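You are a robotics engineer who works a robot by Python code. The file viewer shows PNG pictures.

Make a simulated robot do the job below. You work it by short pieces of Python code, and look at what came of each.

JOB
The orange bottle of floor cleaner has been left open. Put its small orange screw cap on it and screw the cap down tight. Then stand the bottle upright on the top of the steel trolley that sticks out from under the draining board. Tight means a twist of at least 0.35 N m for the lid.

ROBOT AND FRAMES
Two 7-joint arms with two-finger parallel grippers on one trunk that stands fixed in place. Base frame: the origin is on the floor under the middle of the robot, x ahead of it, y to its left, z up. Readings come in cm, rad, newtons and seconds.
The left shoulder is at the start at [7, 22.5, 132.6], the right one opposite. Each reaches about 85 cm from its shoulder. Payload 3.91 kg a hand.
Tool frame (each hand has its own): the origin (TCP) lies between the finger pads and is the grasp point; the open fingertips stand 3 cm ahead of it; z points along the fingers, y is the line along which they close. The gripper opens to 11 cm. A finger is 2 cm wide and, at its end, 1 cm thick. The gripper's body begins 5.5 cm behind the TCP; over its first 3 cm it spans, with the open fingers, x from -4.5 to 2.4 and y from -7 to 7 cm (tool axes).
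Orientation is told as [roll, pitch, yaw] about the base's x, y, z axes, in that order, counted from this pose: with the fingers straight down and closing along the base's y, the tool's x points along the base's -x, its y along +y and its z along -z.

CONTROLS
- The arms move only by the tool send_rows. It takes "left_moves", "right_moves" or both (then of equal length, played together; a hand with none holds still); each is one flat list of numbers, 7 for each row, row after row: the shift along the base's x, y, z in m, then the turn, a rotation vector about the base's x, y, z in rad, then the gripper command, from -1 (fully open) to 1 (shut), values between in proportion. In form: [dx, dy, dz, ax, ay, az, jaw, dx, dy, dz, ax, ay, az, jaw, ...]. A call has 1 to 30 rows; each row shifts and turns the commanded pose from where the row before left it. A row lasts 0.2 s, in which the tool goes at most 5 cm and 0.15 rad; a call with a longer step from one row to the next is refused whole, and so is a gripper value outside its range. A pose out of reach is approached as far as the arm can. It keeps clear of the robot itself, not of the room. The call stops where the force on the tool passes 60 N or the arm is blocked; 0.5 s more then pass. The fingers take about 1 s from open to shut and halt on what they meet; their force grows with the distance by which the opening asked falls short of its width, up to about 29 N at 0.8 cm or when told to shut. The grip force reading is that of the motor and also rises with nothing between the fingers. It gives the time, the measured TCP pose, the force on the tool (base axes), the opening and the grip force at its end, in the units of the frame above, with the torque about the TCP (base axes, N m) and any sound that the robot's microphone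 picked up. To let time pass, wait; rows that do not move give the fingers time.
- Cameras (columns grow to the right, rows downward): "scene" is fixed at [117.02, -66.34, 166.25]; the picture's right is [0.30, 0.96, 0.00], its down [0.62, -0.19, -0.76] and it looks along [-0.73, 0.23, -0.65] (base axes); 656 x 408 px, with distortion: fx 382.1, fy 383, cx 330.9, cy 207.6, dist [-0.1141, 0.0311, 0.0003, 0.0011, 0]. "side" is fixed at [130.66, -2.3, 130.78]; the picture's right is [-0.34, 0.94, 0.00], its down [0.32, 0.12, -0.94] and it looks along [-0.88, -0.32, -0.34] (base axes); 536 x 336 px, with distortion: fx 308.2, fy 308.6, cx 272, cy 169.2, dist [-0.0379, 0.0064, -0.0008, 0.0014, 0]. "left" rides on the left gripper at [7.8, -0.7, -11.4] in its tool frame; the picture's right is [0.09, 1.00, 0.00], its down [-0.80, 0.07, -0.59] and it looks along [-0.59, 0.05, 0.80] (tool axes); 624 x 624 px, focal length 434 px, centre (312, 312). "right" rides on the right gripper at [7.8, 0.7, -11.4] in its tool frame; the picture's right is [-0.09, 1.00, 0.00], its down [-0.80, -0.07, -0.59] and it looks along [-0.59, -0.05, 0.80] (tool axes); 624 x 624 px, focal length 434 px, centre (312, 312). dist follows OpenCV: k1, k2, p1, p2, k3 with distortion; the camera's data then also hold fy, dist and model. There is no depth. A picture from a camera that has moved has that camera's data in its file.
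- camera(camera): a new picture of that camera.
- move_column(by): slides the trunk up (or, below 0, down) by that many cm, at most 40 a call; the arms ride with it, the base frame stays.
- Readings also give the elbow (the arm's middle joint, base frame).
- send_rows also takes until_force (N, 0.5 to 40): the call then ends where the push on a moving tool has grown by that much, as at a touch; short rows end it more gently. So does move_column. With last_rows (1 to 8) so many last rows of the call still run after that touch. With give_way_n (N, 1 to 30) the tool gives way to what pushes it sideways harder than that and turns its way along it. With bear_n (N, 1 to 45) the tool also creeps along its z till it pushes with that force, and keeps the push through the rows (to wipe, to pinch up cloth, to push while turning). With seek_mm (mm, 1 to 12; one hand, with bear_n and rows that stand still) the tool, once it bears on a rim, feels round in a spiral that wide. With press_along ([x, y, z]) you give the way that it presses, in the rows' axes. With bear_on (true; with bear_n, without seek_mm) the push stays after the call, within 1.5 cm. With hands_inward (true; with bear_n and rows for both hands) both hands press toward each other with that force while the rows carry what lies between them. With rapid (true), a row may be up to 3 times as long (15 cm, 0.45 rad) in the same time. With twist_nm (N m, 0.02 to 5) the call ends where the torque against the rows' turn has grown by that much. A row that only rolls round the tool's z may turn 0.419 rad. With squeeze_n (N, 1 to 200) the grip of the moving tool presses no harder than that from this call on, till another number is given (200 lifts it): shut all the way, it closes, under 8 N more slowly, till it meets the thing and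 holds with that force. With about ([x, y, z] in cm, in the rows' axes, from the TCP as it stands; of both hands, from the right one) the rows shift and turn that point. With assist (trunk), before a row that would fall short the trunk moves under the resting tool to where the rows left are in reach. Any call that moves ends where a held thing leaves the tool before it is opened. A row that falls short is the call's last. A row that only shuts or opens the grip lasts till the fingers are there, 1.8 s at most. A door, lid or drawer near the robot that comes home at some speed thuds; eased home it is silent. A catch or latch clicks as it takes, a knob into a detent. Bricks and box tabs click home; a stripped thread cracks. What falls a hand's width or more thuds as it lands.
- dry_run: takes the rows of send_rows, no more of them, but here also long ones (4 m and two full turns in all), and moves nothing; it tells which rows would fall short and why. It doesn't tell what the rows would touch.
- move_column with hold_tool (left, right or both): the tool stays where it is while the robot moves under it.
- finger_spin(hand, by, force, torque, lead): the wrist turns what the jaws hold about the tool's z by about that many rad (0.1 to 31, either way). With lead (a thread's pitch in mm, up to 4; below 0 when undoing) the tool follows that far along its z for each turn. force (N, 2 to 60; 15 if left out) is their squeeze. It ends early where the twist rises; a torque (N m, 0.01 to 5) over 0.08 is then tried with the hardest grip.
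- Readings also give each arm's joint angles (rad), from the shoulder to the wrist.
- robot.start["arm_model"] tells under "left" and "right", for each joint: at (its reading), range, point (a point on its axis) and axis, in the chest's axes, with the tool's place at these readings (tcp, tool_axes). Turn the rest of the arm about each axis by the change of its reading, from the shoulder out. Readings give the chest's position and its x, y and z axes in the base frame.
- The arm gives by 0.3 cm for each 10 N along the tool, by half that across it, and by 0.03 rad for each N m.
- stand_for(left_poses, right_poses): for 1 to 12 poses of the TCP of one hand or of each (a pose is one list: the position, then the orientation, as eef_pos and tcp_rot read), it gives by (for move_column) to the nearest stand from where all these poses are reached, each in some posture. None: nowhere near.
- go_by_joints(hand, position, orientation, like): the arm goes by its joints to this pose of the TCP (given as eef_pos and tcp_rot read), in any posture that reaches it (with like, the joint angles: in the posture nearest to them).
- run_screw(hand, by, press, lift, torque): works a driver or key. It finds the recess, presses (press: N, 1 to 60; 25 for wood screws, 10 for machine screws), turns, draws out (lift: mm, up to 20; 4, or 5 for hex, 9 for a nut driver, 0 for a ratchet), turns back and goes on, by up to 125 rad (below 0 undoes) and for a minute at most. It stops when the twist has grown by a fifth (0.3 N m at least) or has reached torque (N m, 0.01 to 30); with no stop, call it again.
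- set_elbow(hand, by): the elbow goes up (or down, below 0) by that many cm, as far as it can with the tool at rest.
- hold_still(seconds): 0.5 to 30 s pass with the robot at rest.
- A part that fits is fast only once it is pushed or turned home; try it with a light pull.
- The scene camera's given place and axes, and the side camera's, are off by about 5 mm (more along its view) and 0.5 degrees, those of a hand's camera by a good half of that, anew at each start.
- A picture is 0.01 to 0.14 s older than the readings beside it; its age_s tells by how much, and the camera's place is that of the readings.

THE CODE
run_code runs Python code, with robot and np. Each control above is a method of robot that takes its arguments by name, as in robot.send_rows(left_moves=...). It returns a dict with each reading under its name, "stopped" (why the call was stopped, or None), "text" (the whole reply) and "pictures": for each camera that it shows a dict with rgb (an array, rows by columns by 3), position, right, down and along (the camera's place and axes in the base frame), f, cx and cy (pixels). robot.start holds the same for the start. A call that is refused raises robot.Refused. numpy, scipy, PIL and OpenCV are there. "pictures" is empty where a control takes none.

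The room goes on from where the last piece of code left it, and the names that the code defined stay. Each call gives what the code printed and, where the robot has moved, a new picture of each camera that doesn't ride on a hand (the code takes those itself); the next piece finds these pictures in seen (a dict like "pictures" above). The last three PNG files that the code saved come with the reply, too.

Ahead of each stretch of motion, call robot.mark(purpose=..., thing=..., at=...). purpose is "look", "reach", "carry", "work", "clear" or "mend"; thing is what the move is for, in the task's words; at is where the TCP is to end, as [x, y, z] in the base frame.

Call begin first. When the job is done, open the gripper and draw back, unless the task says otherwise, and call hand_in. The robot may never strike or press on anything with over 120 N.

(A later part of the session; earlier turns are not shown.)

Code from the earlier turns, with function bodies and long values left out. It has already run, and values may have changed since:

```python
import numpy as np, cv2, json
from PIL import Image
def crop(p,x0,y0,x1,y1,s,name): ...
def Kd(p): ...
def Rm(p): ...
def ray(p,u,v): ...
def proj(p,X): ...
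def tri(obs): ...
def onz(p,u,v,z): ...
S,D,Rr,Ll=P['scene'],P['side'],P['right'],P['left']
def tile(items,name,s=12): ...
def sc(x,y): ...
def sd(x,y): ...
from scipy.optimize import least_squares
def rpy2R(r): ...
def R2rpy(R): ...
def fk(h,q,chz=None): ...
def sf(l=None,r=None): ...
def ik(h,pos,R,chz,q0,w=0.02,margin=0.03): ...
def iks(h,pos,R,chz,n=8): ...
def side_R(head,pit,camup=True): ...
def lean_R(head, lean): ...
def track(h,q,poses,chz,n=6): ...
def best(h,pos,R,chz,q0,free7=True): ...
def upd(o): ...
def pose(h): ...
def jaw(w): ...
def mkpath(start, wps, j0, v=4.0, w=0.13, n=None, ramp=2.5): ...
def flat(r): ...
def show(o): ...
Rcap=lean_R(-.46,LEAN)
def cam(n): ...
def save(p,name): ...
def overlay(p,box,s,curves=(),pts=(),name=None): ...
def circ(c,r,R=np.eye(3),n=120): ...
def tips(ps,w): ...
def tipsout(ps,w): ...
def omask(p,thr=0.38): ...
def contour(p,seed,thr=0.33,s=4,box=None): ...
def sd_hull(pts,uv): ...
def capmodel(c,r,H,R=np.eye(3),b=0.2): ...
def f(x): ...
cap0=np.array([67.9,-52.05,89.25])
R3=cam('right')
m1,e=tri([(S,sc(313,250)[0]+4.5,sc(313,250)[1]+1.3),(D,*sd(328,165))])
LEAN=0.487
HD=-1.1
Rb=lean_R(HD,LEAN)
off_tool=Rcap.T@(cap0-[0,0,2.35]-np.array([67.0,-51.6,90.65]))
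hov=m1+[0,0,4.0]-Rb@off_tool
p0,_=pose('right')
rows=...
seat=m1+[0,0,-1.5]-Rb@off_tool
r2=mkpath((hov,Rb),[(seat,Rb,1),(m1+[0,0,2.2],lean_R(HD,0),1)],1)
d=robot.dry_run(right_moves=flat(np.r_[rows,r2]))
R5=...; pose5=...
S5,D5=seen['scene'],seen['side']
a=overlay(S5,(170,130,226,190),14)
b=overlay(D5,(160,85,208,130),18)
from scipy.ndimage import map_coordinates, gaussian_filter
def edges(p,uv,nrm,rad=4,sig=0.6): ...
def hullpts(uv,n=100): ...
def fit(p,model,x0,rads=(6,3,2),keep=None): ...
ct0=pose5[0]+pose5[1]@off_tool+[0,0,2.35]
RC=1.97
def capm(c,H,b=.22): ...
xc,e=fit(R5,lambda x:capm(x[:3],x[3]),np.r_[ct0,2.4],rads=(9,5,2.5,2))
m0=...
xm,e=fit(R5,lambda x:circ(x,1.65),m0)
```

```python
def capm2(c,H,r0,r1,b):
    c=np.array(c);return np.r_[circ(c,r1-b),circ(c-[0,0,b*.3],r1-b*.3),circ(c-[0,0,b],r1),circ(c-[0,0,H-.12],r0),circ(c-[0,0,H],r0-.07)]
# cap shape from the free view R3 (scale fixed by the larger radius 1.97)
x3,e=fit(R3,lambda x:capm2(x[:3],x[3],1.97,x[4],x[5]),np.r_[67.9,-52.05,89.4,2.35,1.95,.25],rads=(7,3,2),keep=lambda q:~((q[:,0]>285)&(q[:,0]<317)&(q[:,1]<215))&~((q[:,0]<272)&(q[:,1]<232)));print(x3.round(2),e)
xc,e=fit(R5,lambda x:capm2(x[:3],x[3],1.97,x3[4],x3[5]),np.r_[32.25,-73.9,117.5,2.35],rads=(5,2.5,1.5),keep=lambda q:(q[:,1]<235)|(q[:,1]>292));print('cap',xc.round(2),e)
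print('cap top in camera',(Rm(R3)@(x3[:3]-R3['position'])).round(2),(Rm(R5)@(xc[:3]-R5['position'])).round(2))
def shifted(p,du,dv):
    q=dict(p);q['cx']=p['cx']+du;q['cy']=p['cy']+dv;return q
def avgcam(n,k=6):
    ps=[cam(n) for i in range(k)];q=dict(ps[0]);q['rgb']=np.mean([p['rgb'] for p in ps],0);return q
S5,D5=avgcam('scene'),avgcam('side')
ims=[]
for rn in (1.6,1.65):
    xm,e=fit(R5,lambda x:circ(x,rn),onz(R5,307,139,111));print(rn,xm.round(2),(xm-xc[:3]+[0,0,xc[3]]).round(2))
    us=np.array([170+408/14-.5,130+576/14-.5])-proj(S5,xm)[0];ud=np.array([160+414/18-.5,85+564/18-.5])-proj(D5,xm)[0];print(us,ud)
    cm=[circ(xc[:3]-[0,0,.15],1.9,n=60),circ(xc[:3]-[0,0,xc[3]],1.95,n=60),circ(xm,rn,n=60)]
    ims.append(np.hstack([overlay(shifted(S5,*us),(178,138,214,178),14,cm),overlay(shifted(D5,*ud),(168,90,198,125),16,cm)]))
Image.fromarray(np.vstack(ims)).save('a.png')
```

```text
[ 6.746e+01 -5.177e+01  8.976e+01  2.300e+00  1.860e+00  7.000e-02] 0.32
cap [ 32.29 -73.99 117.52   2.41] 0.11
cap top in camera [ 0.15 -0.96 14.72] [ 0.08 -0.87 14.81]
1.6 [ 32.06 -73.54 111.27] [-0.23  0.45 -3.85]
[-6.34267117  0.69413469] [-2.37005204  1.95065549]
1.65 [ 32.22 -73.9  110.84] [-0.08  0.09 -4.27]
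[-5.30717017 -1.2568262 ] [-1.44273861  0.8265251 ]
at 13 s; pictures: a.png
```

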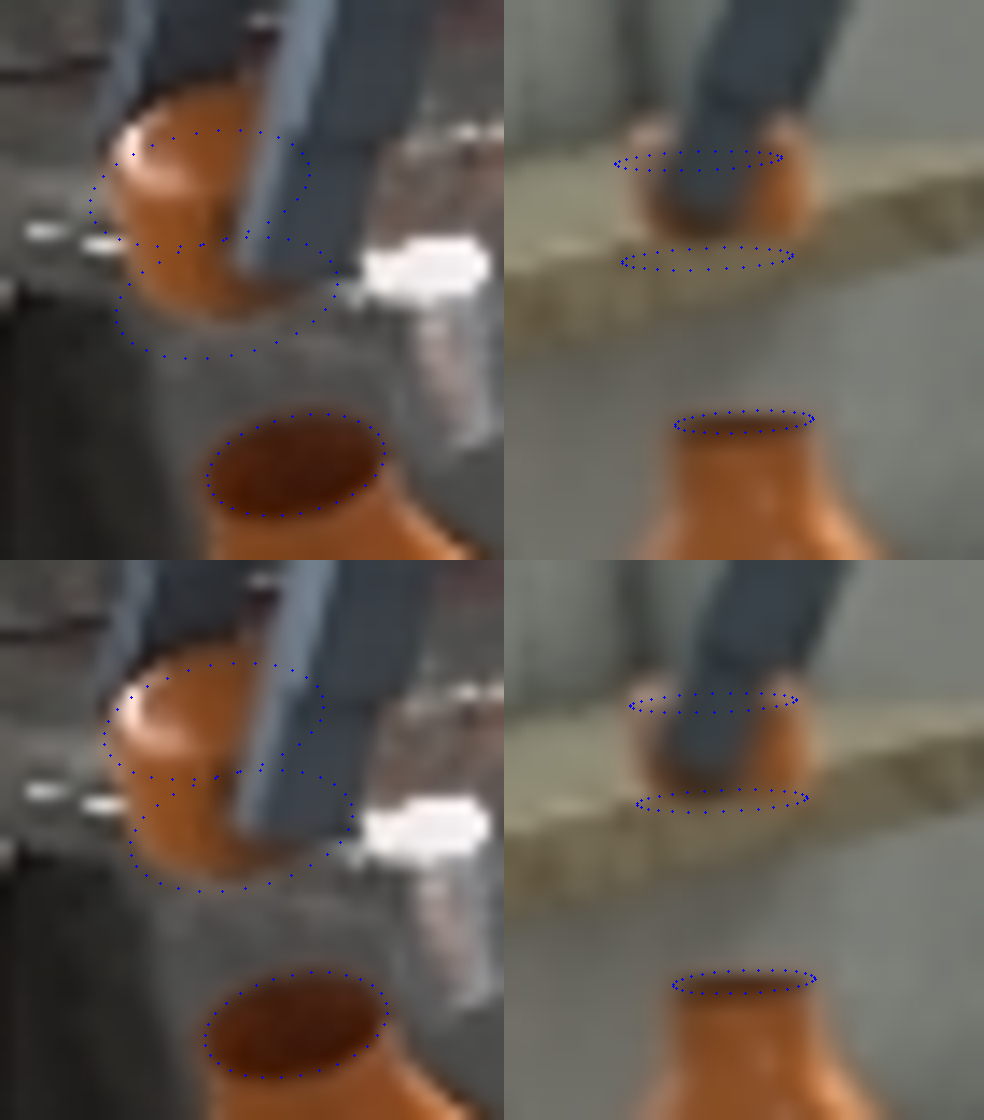

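```python
def line(d,n,j,rv=(0,0,0)):
    k=np.arange(n)+.5;sp=np.minimum(1,np.minimum(k,n-k)/1.5);sp/=sp.sum()
    return np.c_[np.outer(sp,np.array(d)/100),np.outer(sp,rv),np.full(n,j)]
o=robot.send_rows(right_moves=flat(line([0,-0.08,-3.8],4,1)));show(o)
R6=cam('right');pose6=pose('right');S6,D6=avgcam('scene'),avgcam('side')
a=overlay(R6,(230,120,400,320),5)
b=np.vstack([overlay(S6,(178,144,214,180),14),overlay(D6,(168,96,196,124),18)])[:1000]
Image.fromarray(np.hstack([a,b])).save('a.png')
```

```text
t 14.6 stopped: None
left [44.16, -4.3, 112.22] [0.002, 0.001, 0.002] F [-0.7, -0.3, -0.1] T [0.0, -0.01, 0.0] open 11.02 gf 0.1 q [2.806, -0.091, -2.349, 1.567, -0.538, 1.227, -2.873]
right [31.92, -73.27, 114.57] [-0.004, -0.485, -1.099] F [-0.1, 0.2, -0.1] T [-0.04, 0.0, 0.01] open 3.84 gf 29.7 q [0.293, 2.313, -0.435, 1.312, -1.281, 0.393, 2.32]
right joints allow a turn about the tool's z of: [0.698, -5.585]
chest position: [0.33, -0.38, 112.49]
at 15 s; pictures: scene, side, a.png
```

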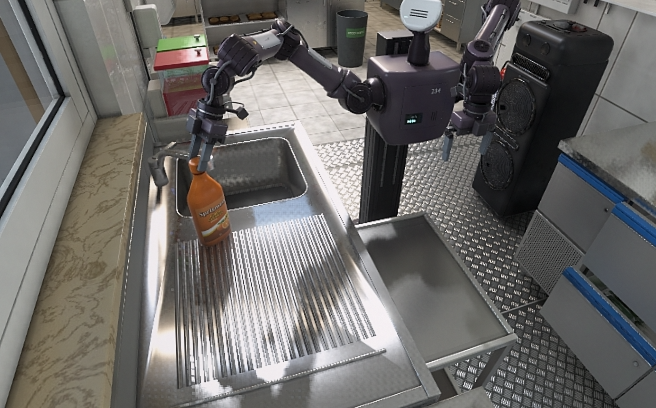

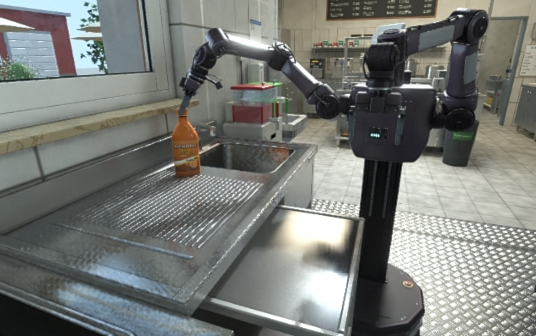

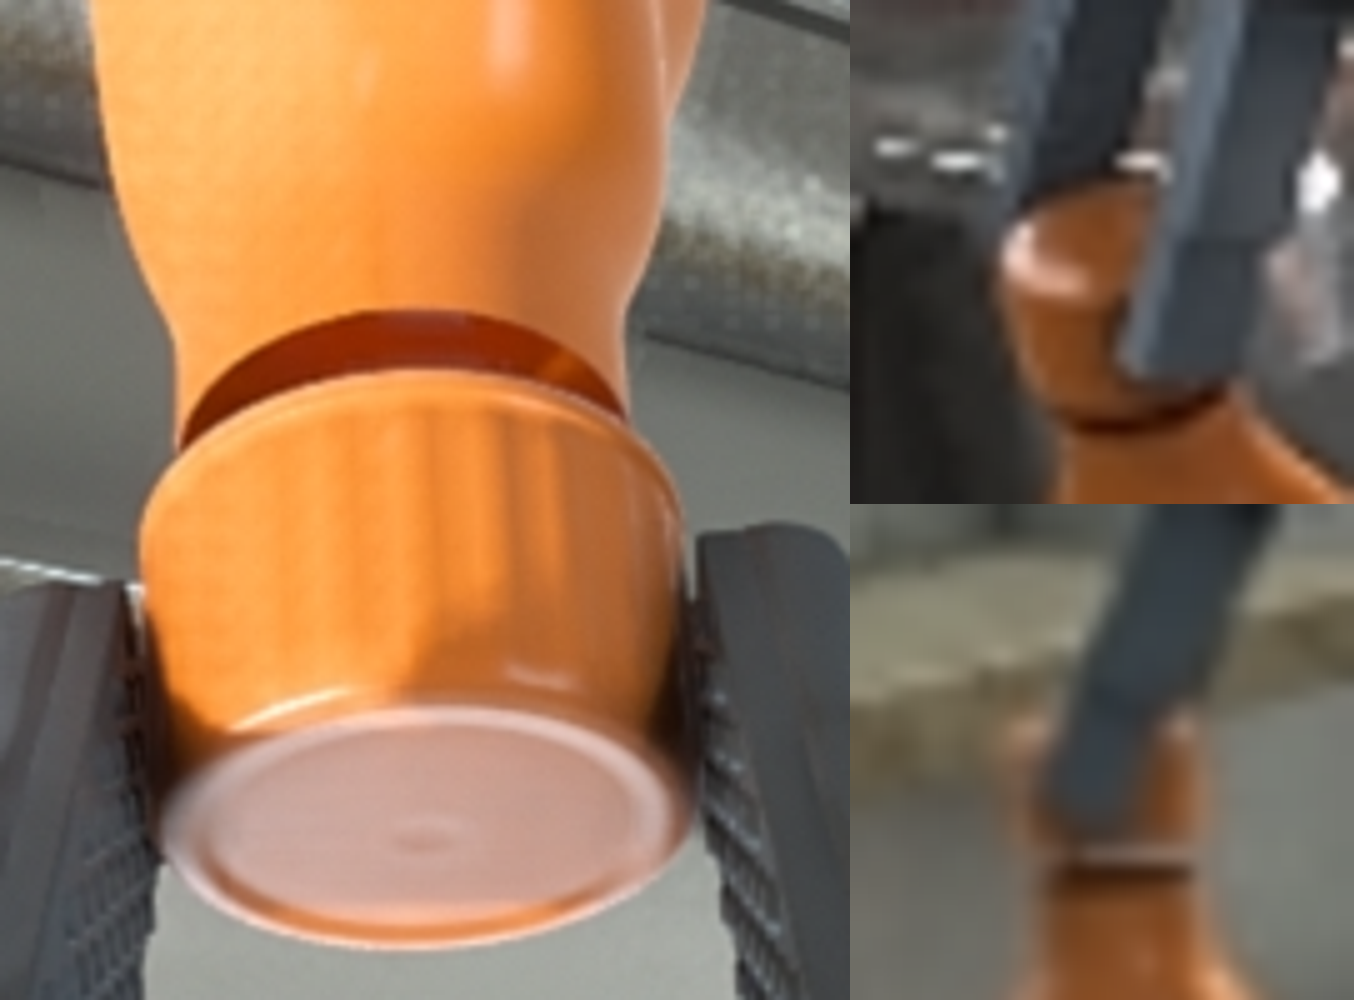

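```python
xc6,e=fit(R6,lambda x:capm2(x[:3],x[3],1.97,x3[4],x3[5]),np.r_[xc[:3]+(R6['position']-R5['position']),2.41],rads=(2.5,1.5),keep=lambda q:(q[:,1]<235)|(q[:,1]>292));print('cap',xc6.round(2),e)
print('cam move',R6['position']-R5['position'])
for rn in (1.65,1.675,1.7):
    xm5,e5=fit(R5,lambda x:circ(x,rn),onz(R5,307,139,111))
    xm6,e=fit(R6,lambda x:circ(x,rn),xm5,rads=(4,2,2),keep=lambda q:(q[:,1]<203))
    print(rn,xm5.round(2),xm6.round(2),e,(xm6-xc6[:3]+[0,0,xc6[3]]).round(2))
xm6,e=fit(R6,lambda x:circ(x,1.675),xm5,rads=(4,2,2),keep=lambda q:(q[:,1]<203))
overlay(R6,(230,120,400,320),5,[circ(xm6,1.675),circ(xm6-[0,0,1.2],1.675),circ(xc6[:3]-[0,0,xc6[3]],1.9)],[],'a.png');
```

```text
cap [ 32.22 -74.13 113.78   2.33] 0.23
cam move [-0.11 -0.14 -3.68]
1.65 [ 32.22 -73.9  110.84] [ 32.12 -73.92 110.94] 0.1 [-0.1   0.22 -0.51]
1.675 [ 32.29 -74.07 110.63] [ 32.2  -74.09 110.79] 0.1 [-0.03  0.05 -0.66]
1.7 [ 32.37 -74.25 110.42] [ 32.28 -74.27 110.63] 0.09 [ 0.06 -0.14 -0.82]
at 15 s; pictures: a.png
```

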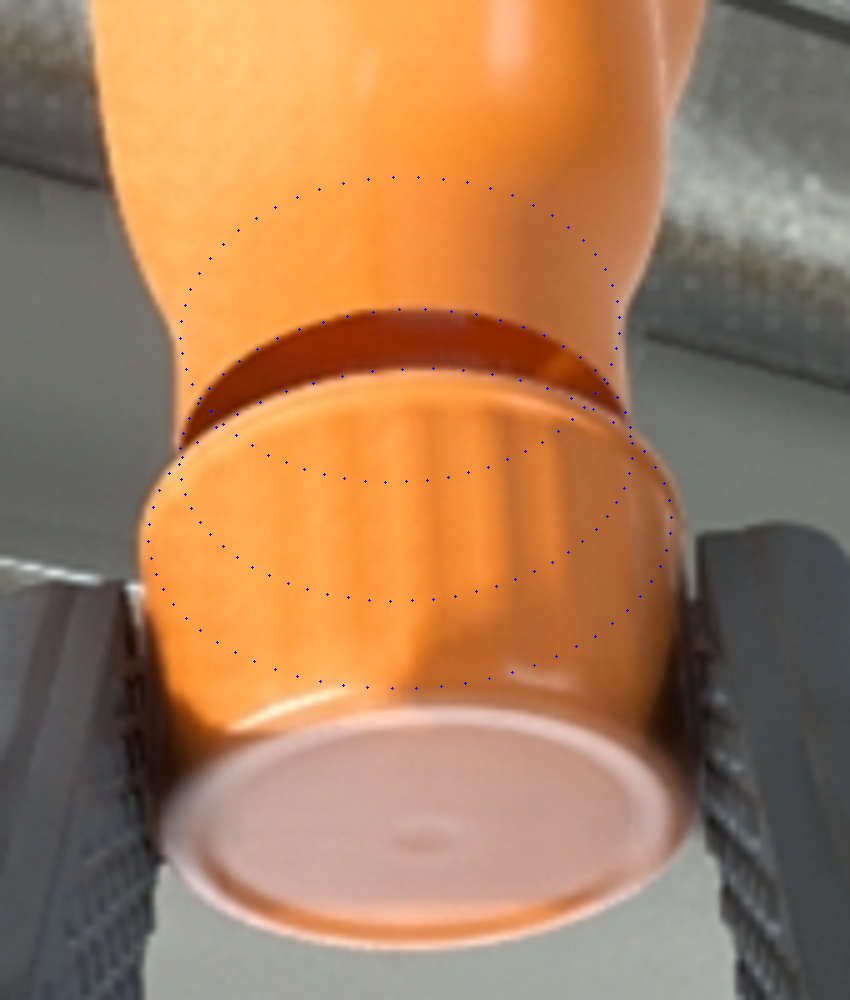

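```python
rows=np.tile([0,0,-0.002,0,0,0,1.],(13,1));rows[0,:2]=[-0.0003,0.0005]
o=robot.send_rows(right_moves=flat(rows),until_force=3);show(o)
R7=cam('right');pose7=pose('right');S7,D7=avgcam('scene'),avgcam('side')
a=overlay(R7,(230,120,400,320),5)
b=np.vstack([overlay(S7,(178,144,214,180),14),overlay(D7,(168,96,196,124),18)])[:1000]
Image.fromarray(np.hstack([a,b])).save('a.png');print(R7['position']-R6['position'])
```

```text
t 16.5 stopped: stopped in row 7 (right hand): the force on the tool changed by as much as was asked; the commanded pose now lies on the row's line, as far along as the tool got
left [44.16, -4.31, 112.22] [0.002, 0.001, 0.002] F [0.3, 0.7, 0.5] T [-0.03, 0.0, -0.02] open 11.02 gf 0.1 q [2.806, -0.093, -2.349, 1.567, -0.538, 1.227, -2.873]
right [31.82, -73.4, 113.54] [-0.006, -0.486, -1.099] F [-0.9, -1.6, -0.2] T [-0.04, -0.03, 0.0] open 3.84 gf 28.3 q [0.319, 2.295, -0.452, 1.344, -1.272, 0.363, 2.334]
right joints allow a turn about the tool's z of: [0.698, -5.585]
chest position: [0.31, -0.37, 112.49]
stopped in row 7 (right hand): the force on the tool changed by as much as was asked; the commanded pose now lies on the row's line, as far along as the tool got
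[-0.18  0.13 -1.07]
at 17 s; pictures: scene, side, a.png
```

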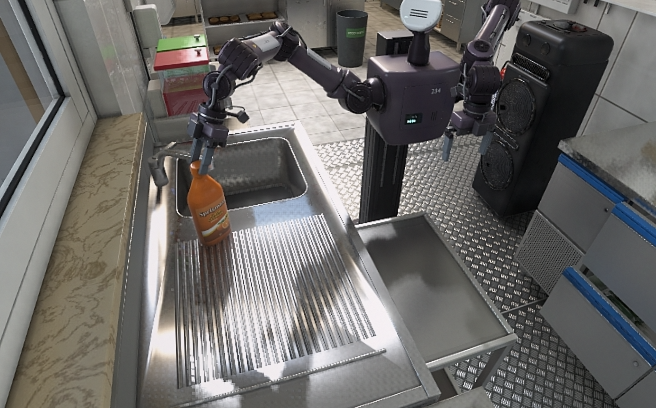

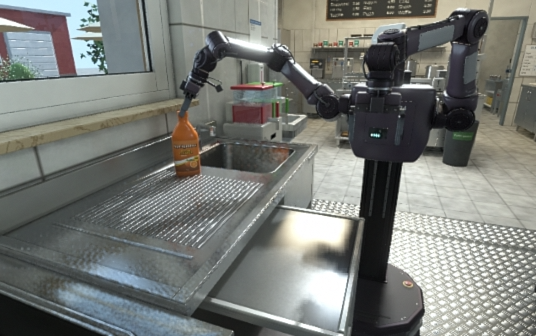

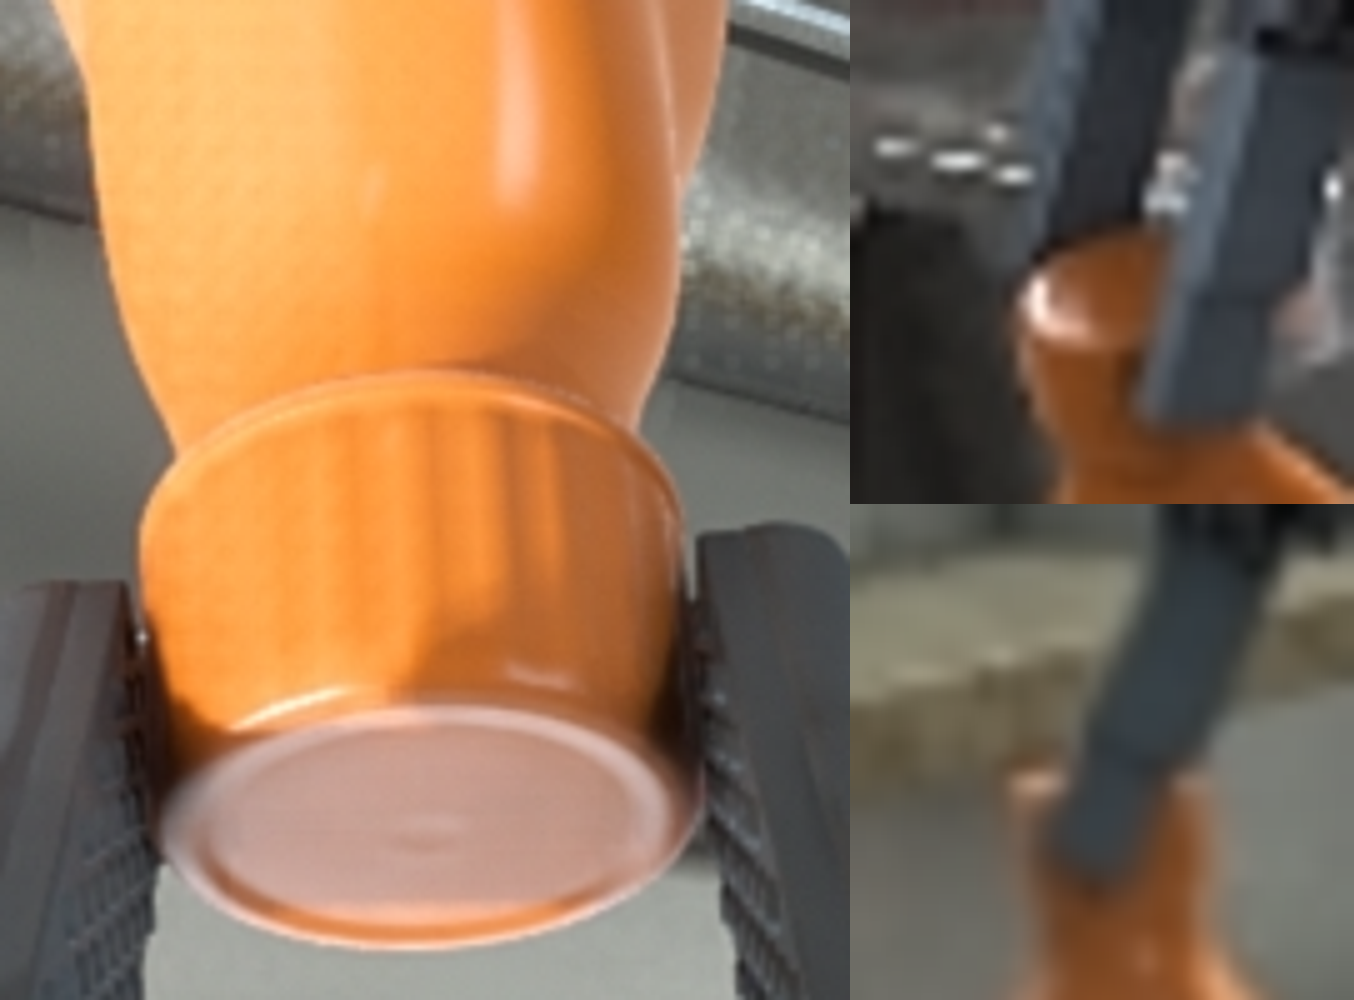

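```python
rows=np.tile([0,0,-0.001,0,0,0,1.],(14,1))
o=robot.send_rows(right_moves=flat(rows),until_force=5);show(o)
R8=cam('right');pose8=pose('right');S8,D8=avgcam('scene'),avgcam('side')
a=overlay(R8,(230,120,400,320),5)
b=np.vstack([overlay(S8,(178,144,214,180),14),overlay(D8,(168,96,196,124),18)])[:1000]
Image.fromarray(np.hstack([a,b])).save('a.png');print(R8['position']-R6['position'])
```

```text
t 18.0 stopped: stopped in row 5 (right hand): the force on the tool changed by as much as was asked; the commanded pose now lies on the row's line, as far along as the tool got
left [44.13, -4.34, 112.21] [0.002, 0.001, 0.002] F [0.4, 0.9, -0.2] T [0.0, 0.03, 0.04] open 11.02 gf 0.1 q [2.806, -0.093, -2.349, 1.567, -0.538, 1.227, -2.873]
right [31.8, -73.4, 113.53] [-0.002, -0.488, -1.101] F [-0.9, -0.5, 0.1] T [-0.01, 0.03, -0.01] open 3.84 gf 29.2 q [0.323, 2.295, -0.452, 1.346, -1.272, 0.36, 2.335]
right joints allow a turn about the tool's z of: [0.698, -5.585]
chest position: [0.3, -0.38, 112.49]
stopped in row 5 (right hand): the force on the tool changed by as much as was asked; the commanded pose now lies on the row's line, as far along as the tool got
[-0.21  0.13 -1.09]
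at 18 s; pictures: scene, side, a.png
```

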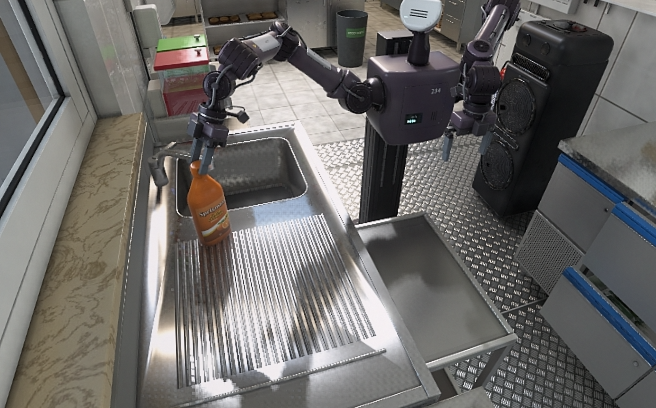

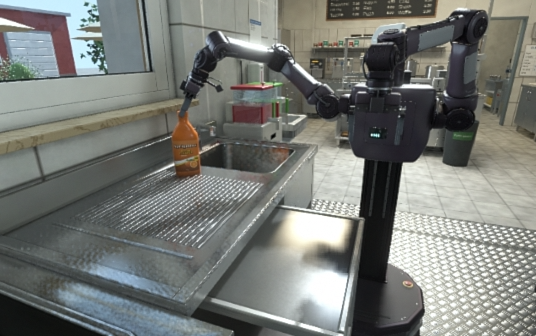

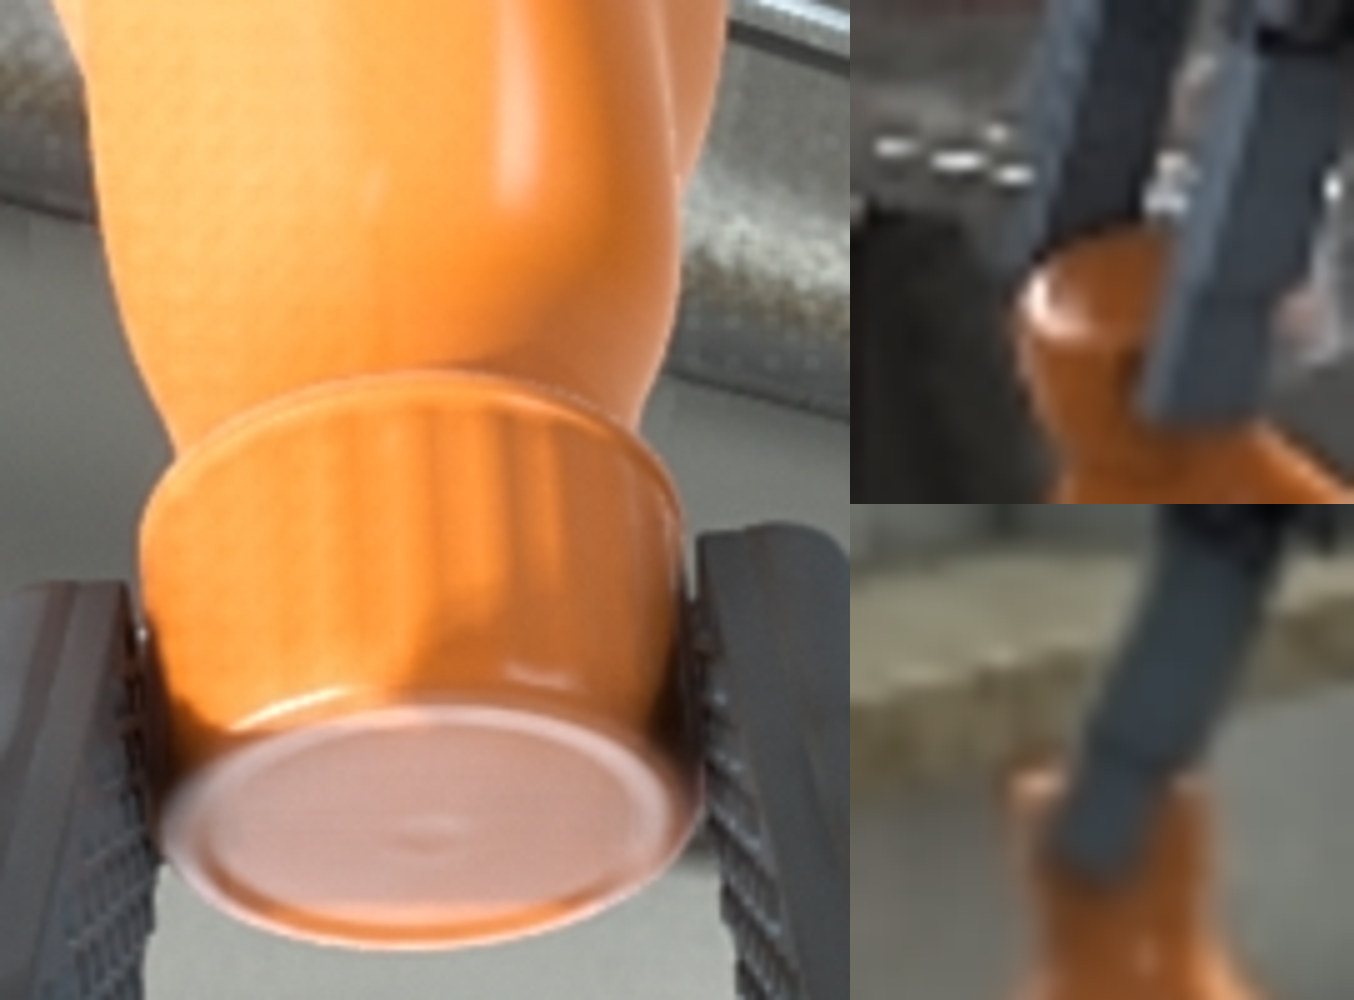

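```python
captop=np.array([32.1,-74.05,112.68])
p0,Ra=pose('right');C=captop-[0,0,.8]
Rs=lean_R(0.55,0);p1=captop+[0,0,1.1]
oa=Ra.T@(C-p0);ob=Rs.T@(C-p1)
wps=[]
for s in np.linspace(0,1,7)[1:]:
    Rk=lean_R(-1.1+1.65*s,0.487*(1-s));wps.append((C-Rk@(oa+(ob-oa)*s),Rk,jaw(5.5)))
rows=np.r_[[[0,0,0,0,0,0,jaw(5.5)]],mkpath((p0,Ra),wps,jaw(5.5),w=0.145,ramp=1.5)]
d=robot.dry_run(right_moves=flat(rows));print(len(rows),d['text'])
if 'every row is in reach' in d['text']:
    robot.mark(purpose='reach',thing='small orange screw cap on the bottle',at=[float(x) for x in p1])
    o=robot.send_rows(right_moves=flat(rows));show(o)
    R9=cam('right');pose9=pose('right');S9,D9=avgcam('scene'),avgcam('side')
    a=overlay(R9,(200,140,430,340),5)
    b=np.vstack([overlay(S9,(178,144,214,180),14),overlay(D9,(168,96,196,124),18)])[:1000]
    Image.fromarray(np.hstack([a,b])).save('a.png')
```

```text
15 every row is in reach
t 21.8 stopped: None
left [44.15, -4.33, 112.21] [0.002, 0.001, 0.002] F [-0.6, 0.4, -0.4] T [0.02, 0.01, 0.05] open 11.02 gf 0.0 q [2.808, -0.091, -2.347, 1.569, -0.539, 1.225, -2.871]
right [32.11, -74.01, 113.73] [0.005, 0.002, 0.549] F [0.0, -0.5, -0.7] T [0.0, 0.02, 0.01] open 5.44 gf 0.1 q [-0.445, 2.492, -0.853, 0.845, -0.705, 1.515, 0.867]
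right joints allow a turn about the tool's z of: [1.745, -4.712]
chest position: [0.29, -0.35, 112.56]
at 22 s; pictures: scene, side, a.png
```

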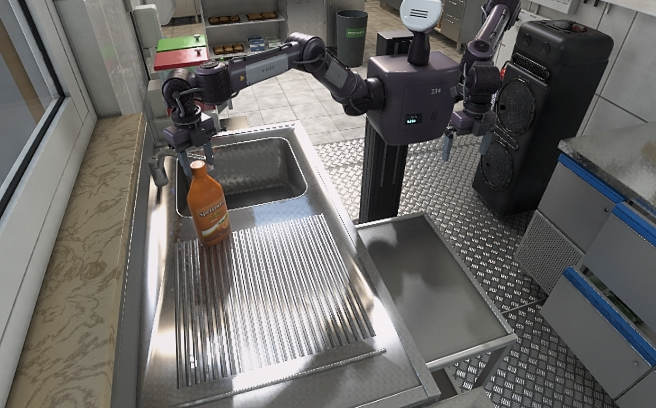

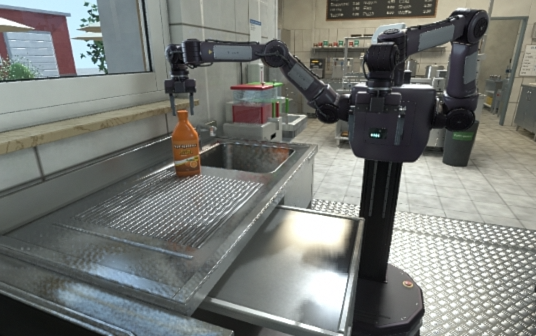

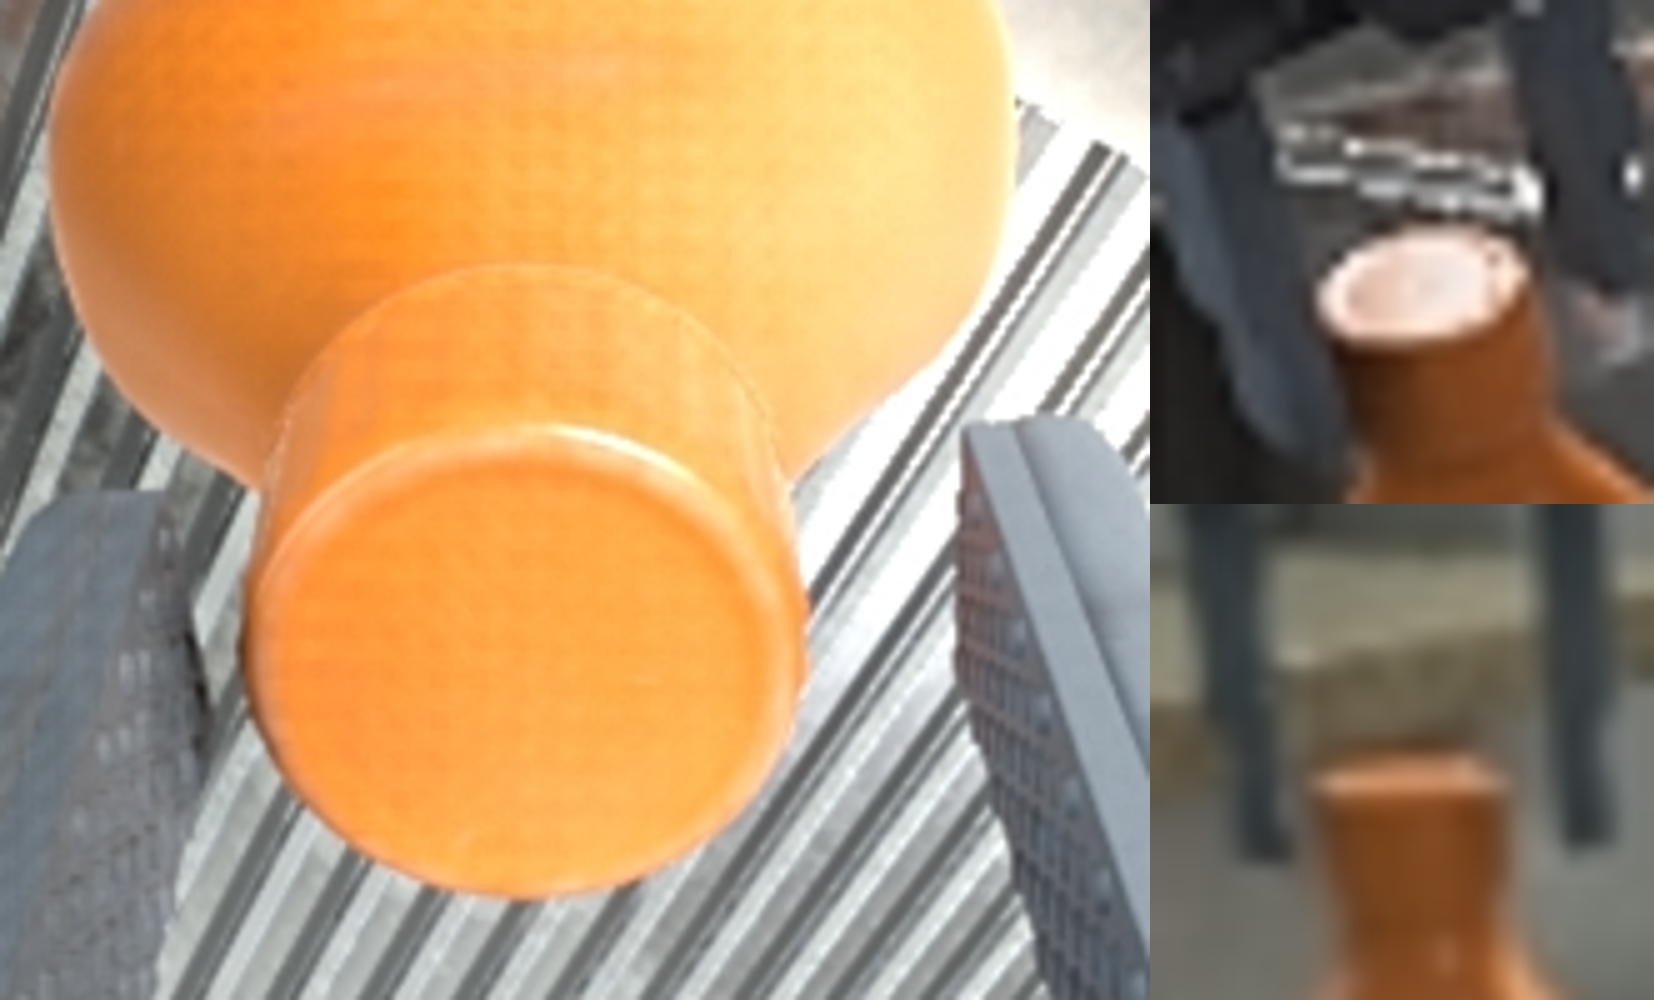

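```python
CAMP=np.array([7.8,0.64,-11.38]);CAMR=np.array([[-0.088,0.996,0.0],[-0.801,-0.071,-0.594],[-0.592,-0.053,0.804]])
def totool(p,X): return CAMP+CAMR.T@(Rm(p)@(np.array(X)-p['position']))
x9,e=fit(R9,lambda x:capm2(x[:3],2.38,1.97,1.95,.2),captop+[0.1,-0.3,0],rads=(8,4,2),keep=lambda q:q[:,1]>238);print(x9.round(2),e,'tool',totool(R9,x9).round(2))
print('held cap in tool',totool(R6,xc6[:3]).round(2))
# fingertip corners in the tool frame, by the same camera model
def tipfit(p,uv,depth):
    r=np.array([(uv[0]-312)/434.2,(uv[1]-312)/434.2,1])*depth;return (CAMP+CAMR.T@r).round(2)
for nm,uv,dp in (('Ln',(200+160/5-.5,140+490/5-.5),15.6),('Rn',(200+965/5-.5,140+425/5-.5),15.3),('Lf',(200+210/5-.5,140+720/5-.5),16.8),('Rf',(200+958/5-.5,140+670/5-.5),16.5)):
    print(nm,tipfit(R9,uv,dp))
overlay(R9,(200,140,430,340),5,[capm2(x9,2.38,1.97,1.95,.2)],[],'a.png');
```

```text
[ 32.02 -74.3  113.12] 0.73 tool [ 0.39 -0.25  0.78]
held cap in tool [-0.24 -0.01  1.13]
Ln [ 0.96 -2.88  2.75]
Rn [0.96 2.87 2.75]
Lf [-1.02 -2.89  2.78]
Rf [-1.06  2.86  2.76]
at 22 s; pictures: a.png
```

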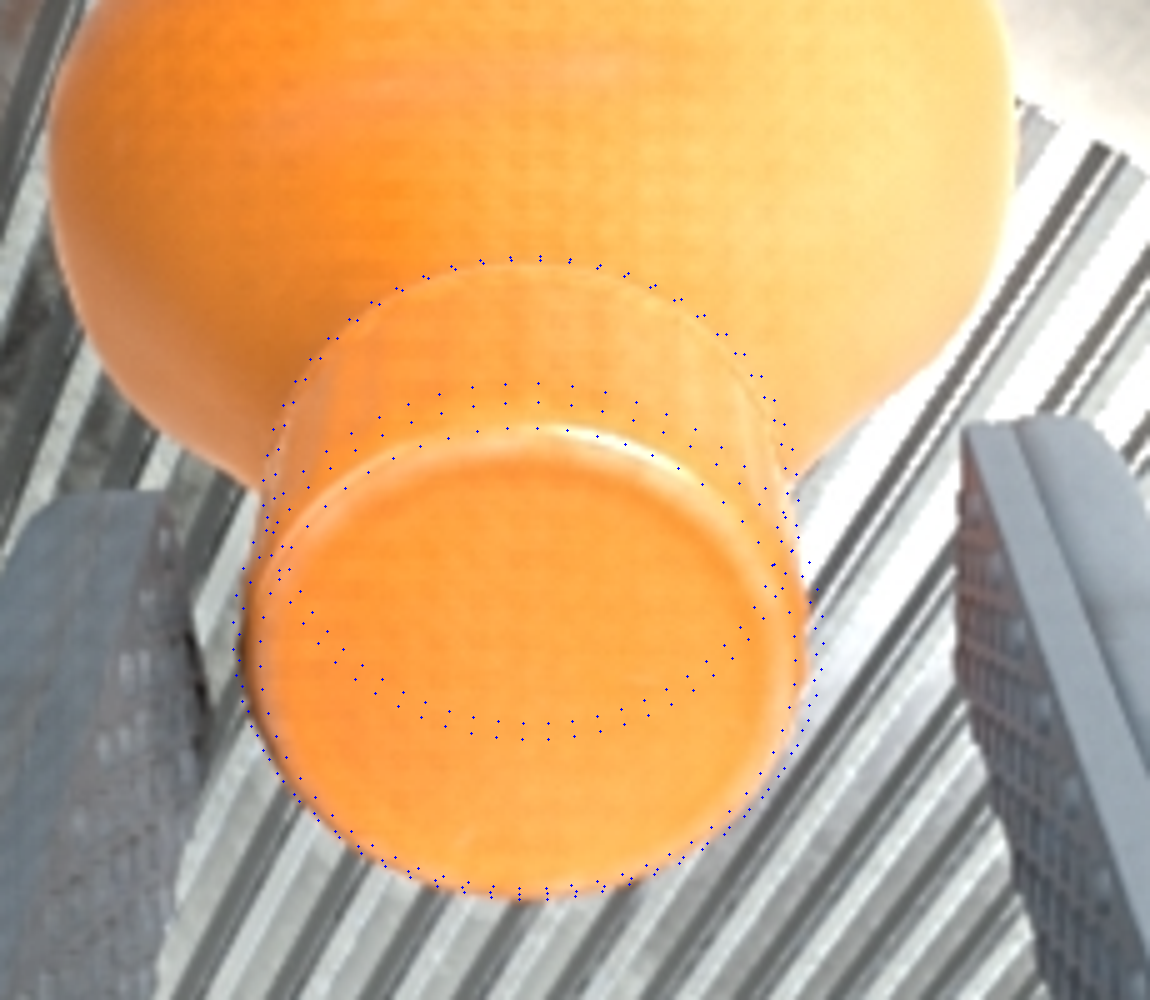

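```python
def fromtool(p,v): return p['position']+Rm(p).T@(CAMR@(np.array(v)-CAMP))
x9,e=fit(R9,lambda x:capm2(x[:3],2.38,1.97,1.92,.15),fromtool(R9,[0.1,-0.27,1.2]),rads=(3,2,1.5),keep=lambda q:q[:,1]>252);print(x9.round(2),e,'tool',totool(R9,x9).round(2))
overlay(R9,(200,140,430,340),5,[capm2(x9,2.38,1.97,1.92,.15)],[],'a.png');
```

```text
[ 32.22 -74.24 112.84] 0.23 tool [ 0.18 -0.31  1.06]
at 22 s; pictures: a.png
```

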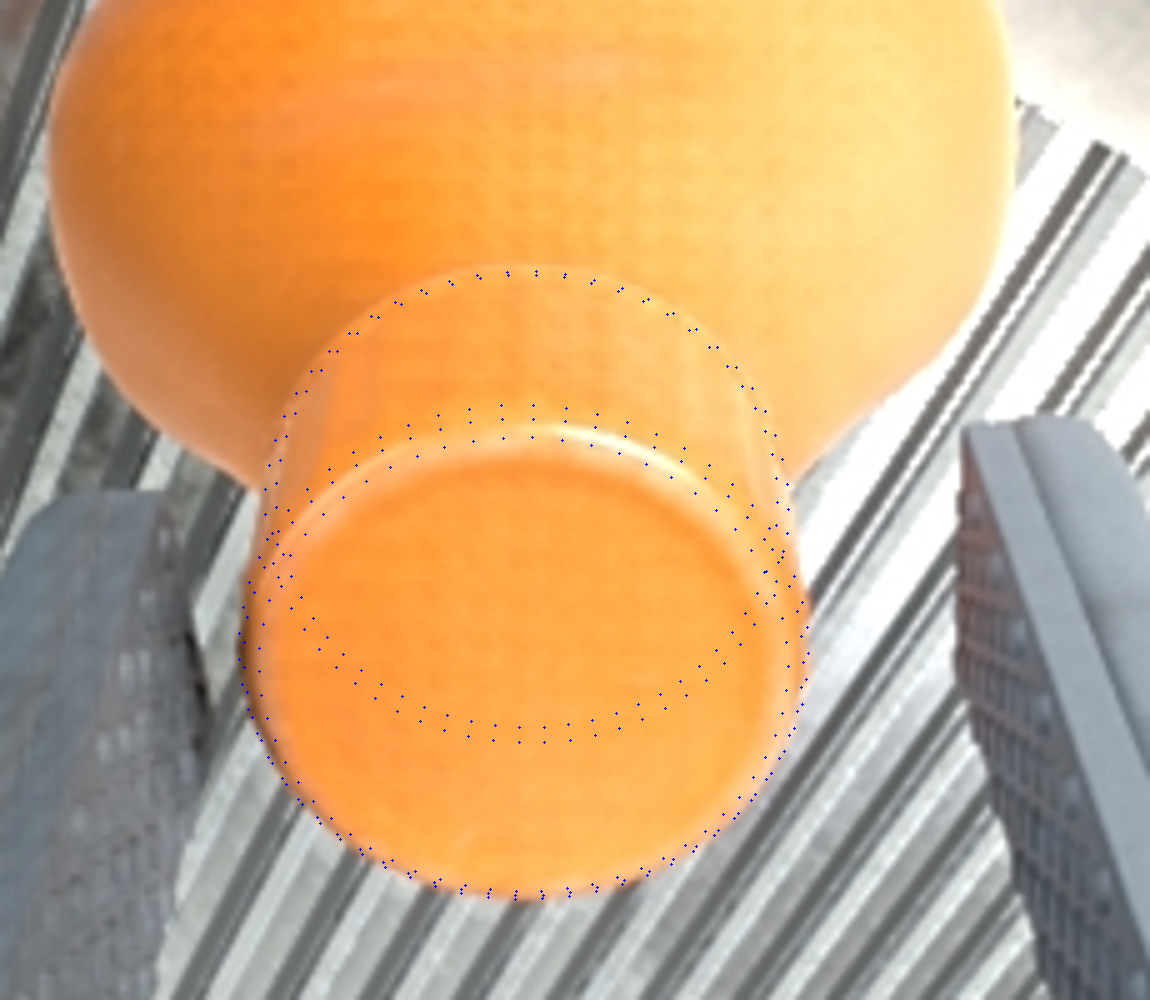

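```python
dv=pose9[1]@np.array([0.08,-0.31,0.1])
robot.mark(purpose='work',thing='small orange screw cap: screw it on',at=[float(x) for x in pose9[0]+dv])
o=robot.send_rows(right_moves=flat(line(dv,1,jaw(5.5))));upd(o);print(o['right_eef_pos'])
o=robot.finger_spin(hand='right',by=3.2,force=15,torque=0.07,lead=3.0);show(o)
def look(name='a.png'):
    R=cam('right');Sx,Dx=avgcam('scene'),avgcam('side')
    a=overlay(R,(150,40,480,380),3)[:1000]
    b=np.vstack([overlay(Sx,(170,150,250,250),5),overlay(Dx,(160,100,210,180),8)[:500]])
    Image.fromarray(np.hstack([a,b])).save(name);return R,Sx,Dx
R10,S10,D10=look()
```

```text
[32.27, -74.25, 113.69]
t 38.9 stopped: None
left [44.14, -4.34, 112.21] [0.002, 0.001, 0.002] F [-0.5, -0.2, 0.5] T [0.02, 0.0, 0.04] open 11.02 gf 0.0 q [2.808, -0.091, -2.347, 1.571, -0.539, 1.225, -2.871]
right [32.18, -74.31, 113.54] [-0.012, -0.002, -0.534] F [1.1, 0.0, -0.4] T [0.02, -0.01, 0.0] open 5.84 gf 0.1 q [-0.62, 2.428, -0.806, 0.63, -1.107, 1.62, 1.553]
chest position: [0.29, -0.36, 112.56]
fingers rolled: 3.194
strokes: 2
at 39 s; pictures: scene, side, a.png
```

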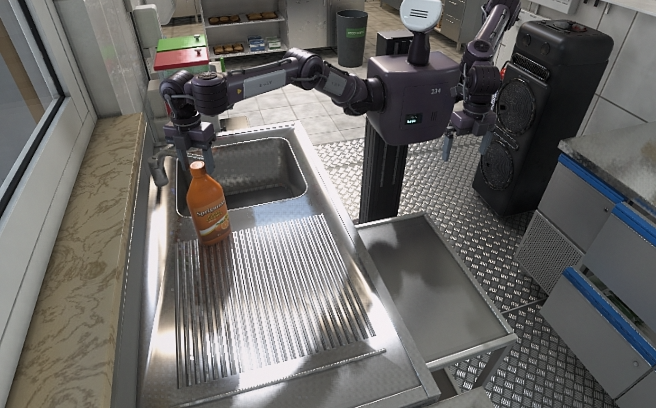

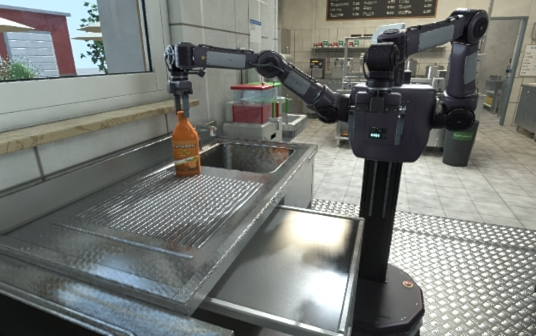

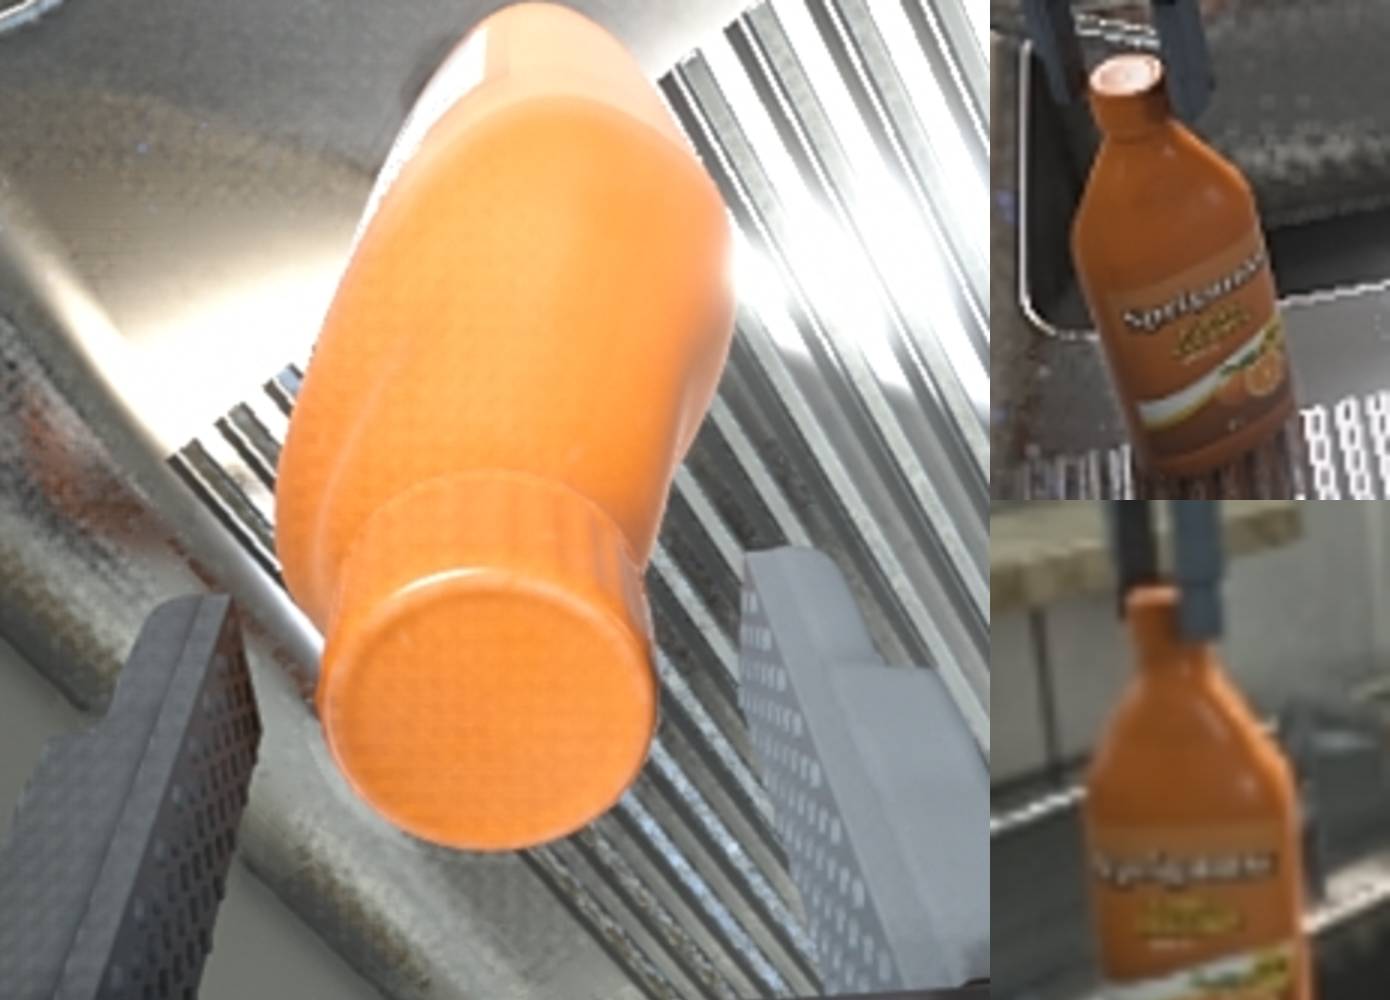

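```python
def capfit_tool(R,init=(0.1,0,1.15)):
    x,e=fit(R,lambda x:capm2(x[:3],2.38,1.97,1.92,.15),fromtool(R,init),rads=(5,3,2,1.5),keep=lambda q:q[:,1]>250)
    return x.round(2),e,totool(R,x).round(2)
print(capfit_tool(R10))
def capline(D):
    # top edge of the cap in the side camera
    m=omask(D);return m[105:122,180:185].mean(1).round(2)
print(capline(D9));print(capline(D10))
ims=[np.hstack([overlay(p,(175,155,240,250),5) for p in (S9,S10)]),np.hstack([overlay(p,(150,100,215,195),5) for p in (D9,D10)])]
Image.fromarray(np.vstack(ims)).save('a.png')
def shift(a,b,box):
    x0,y0,x1,y1=box
    A=np.asarray(a['rgb'],np.float32)[y0:y1,x0:x1].mean(2);B=np.asarray(b['rgb'],np.float32)[y0:y1,x0:x1].mean(2)
    W=np.eye(2,3,dtype=np.float32);cc,W=cv2.findTransformECC(A,B,W,cv2.MOTION_TRANSLATION,(3,100,1e-5),None,1);return W[:,2].round(2),round(cc,2)
print('label shift',shift(S9,S10,(202,205,224,232)),shift(D9,D10,(177,143,196,168)))
```

```text
(array([ 32.08, -74.35, 112.61]), 0.31, array([ 0.06, -0.04,  0.96]))
[0.27 0.27 0.26 0.31 0.48 0.48 0.48 0.67 0.72 0.7  0.7  0.7  0.69 0.69
 0.69 0.66 0.65]
[0.03 0.03 0.03 0.05 0.16 0.31 0.28 0.35 0.45 0.42 0.43 0.49 0.56 0.62
 0.66 0.66 0.65]
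label shift (array([-1.67,  0.42], dtype=float32), 0.75) (array([-1.07, -0.04], dtype=float32), 0.94)
at 39 s; pictures: a.png
```

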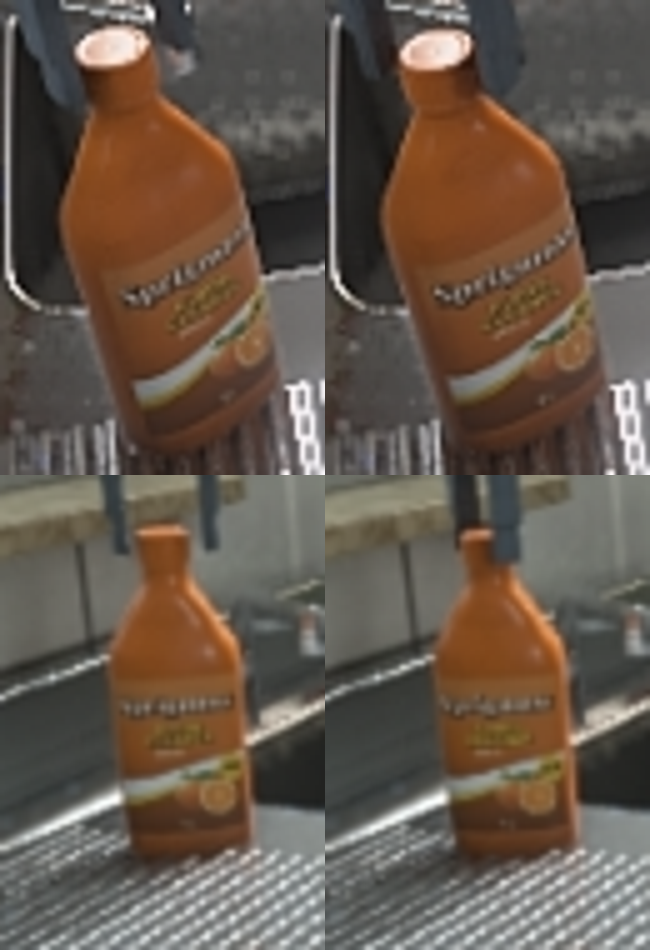

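```python
def roll(ang,j,step=0.4,ramp=1.5):
    # about the tool's z (down); positive = clockwise from above
    n=int(np.ceil(abs(ang)/step))
    while True:
        k=np.arange(n)+.5;sp=np.minimum(1,np.minimum(k,n-k)/ramp);sp*=ang/sp.sum()
        if abs(sp).max()<=step:break
        n+=1
    r=np.zeros((n,7));r[:,5]=-sp;r[:,6]=j;return r
back=roll(-4.3,jaw(5.0));fw=roll(5.3,1,0.3)
print(robot.dry_run(right_moves=flat(back))['text'])
d=robot.dry_run(right_moves=flat(np.r_[back,roll(5.3,1,0.4)]));print(d['text'],len(back),len(fw))
```

```text
every row is in reach
every row is in reach 13 20
at 39 s; pictures: scene, side
```

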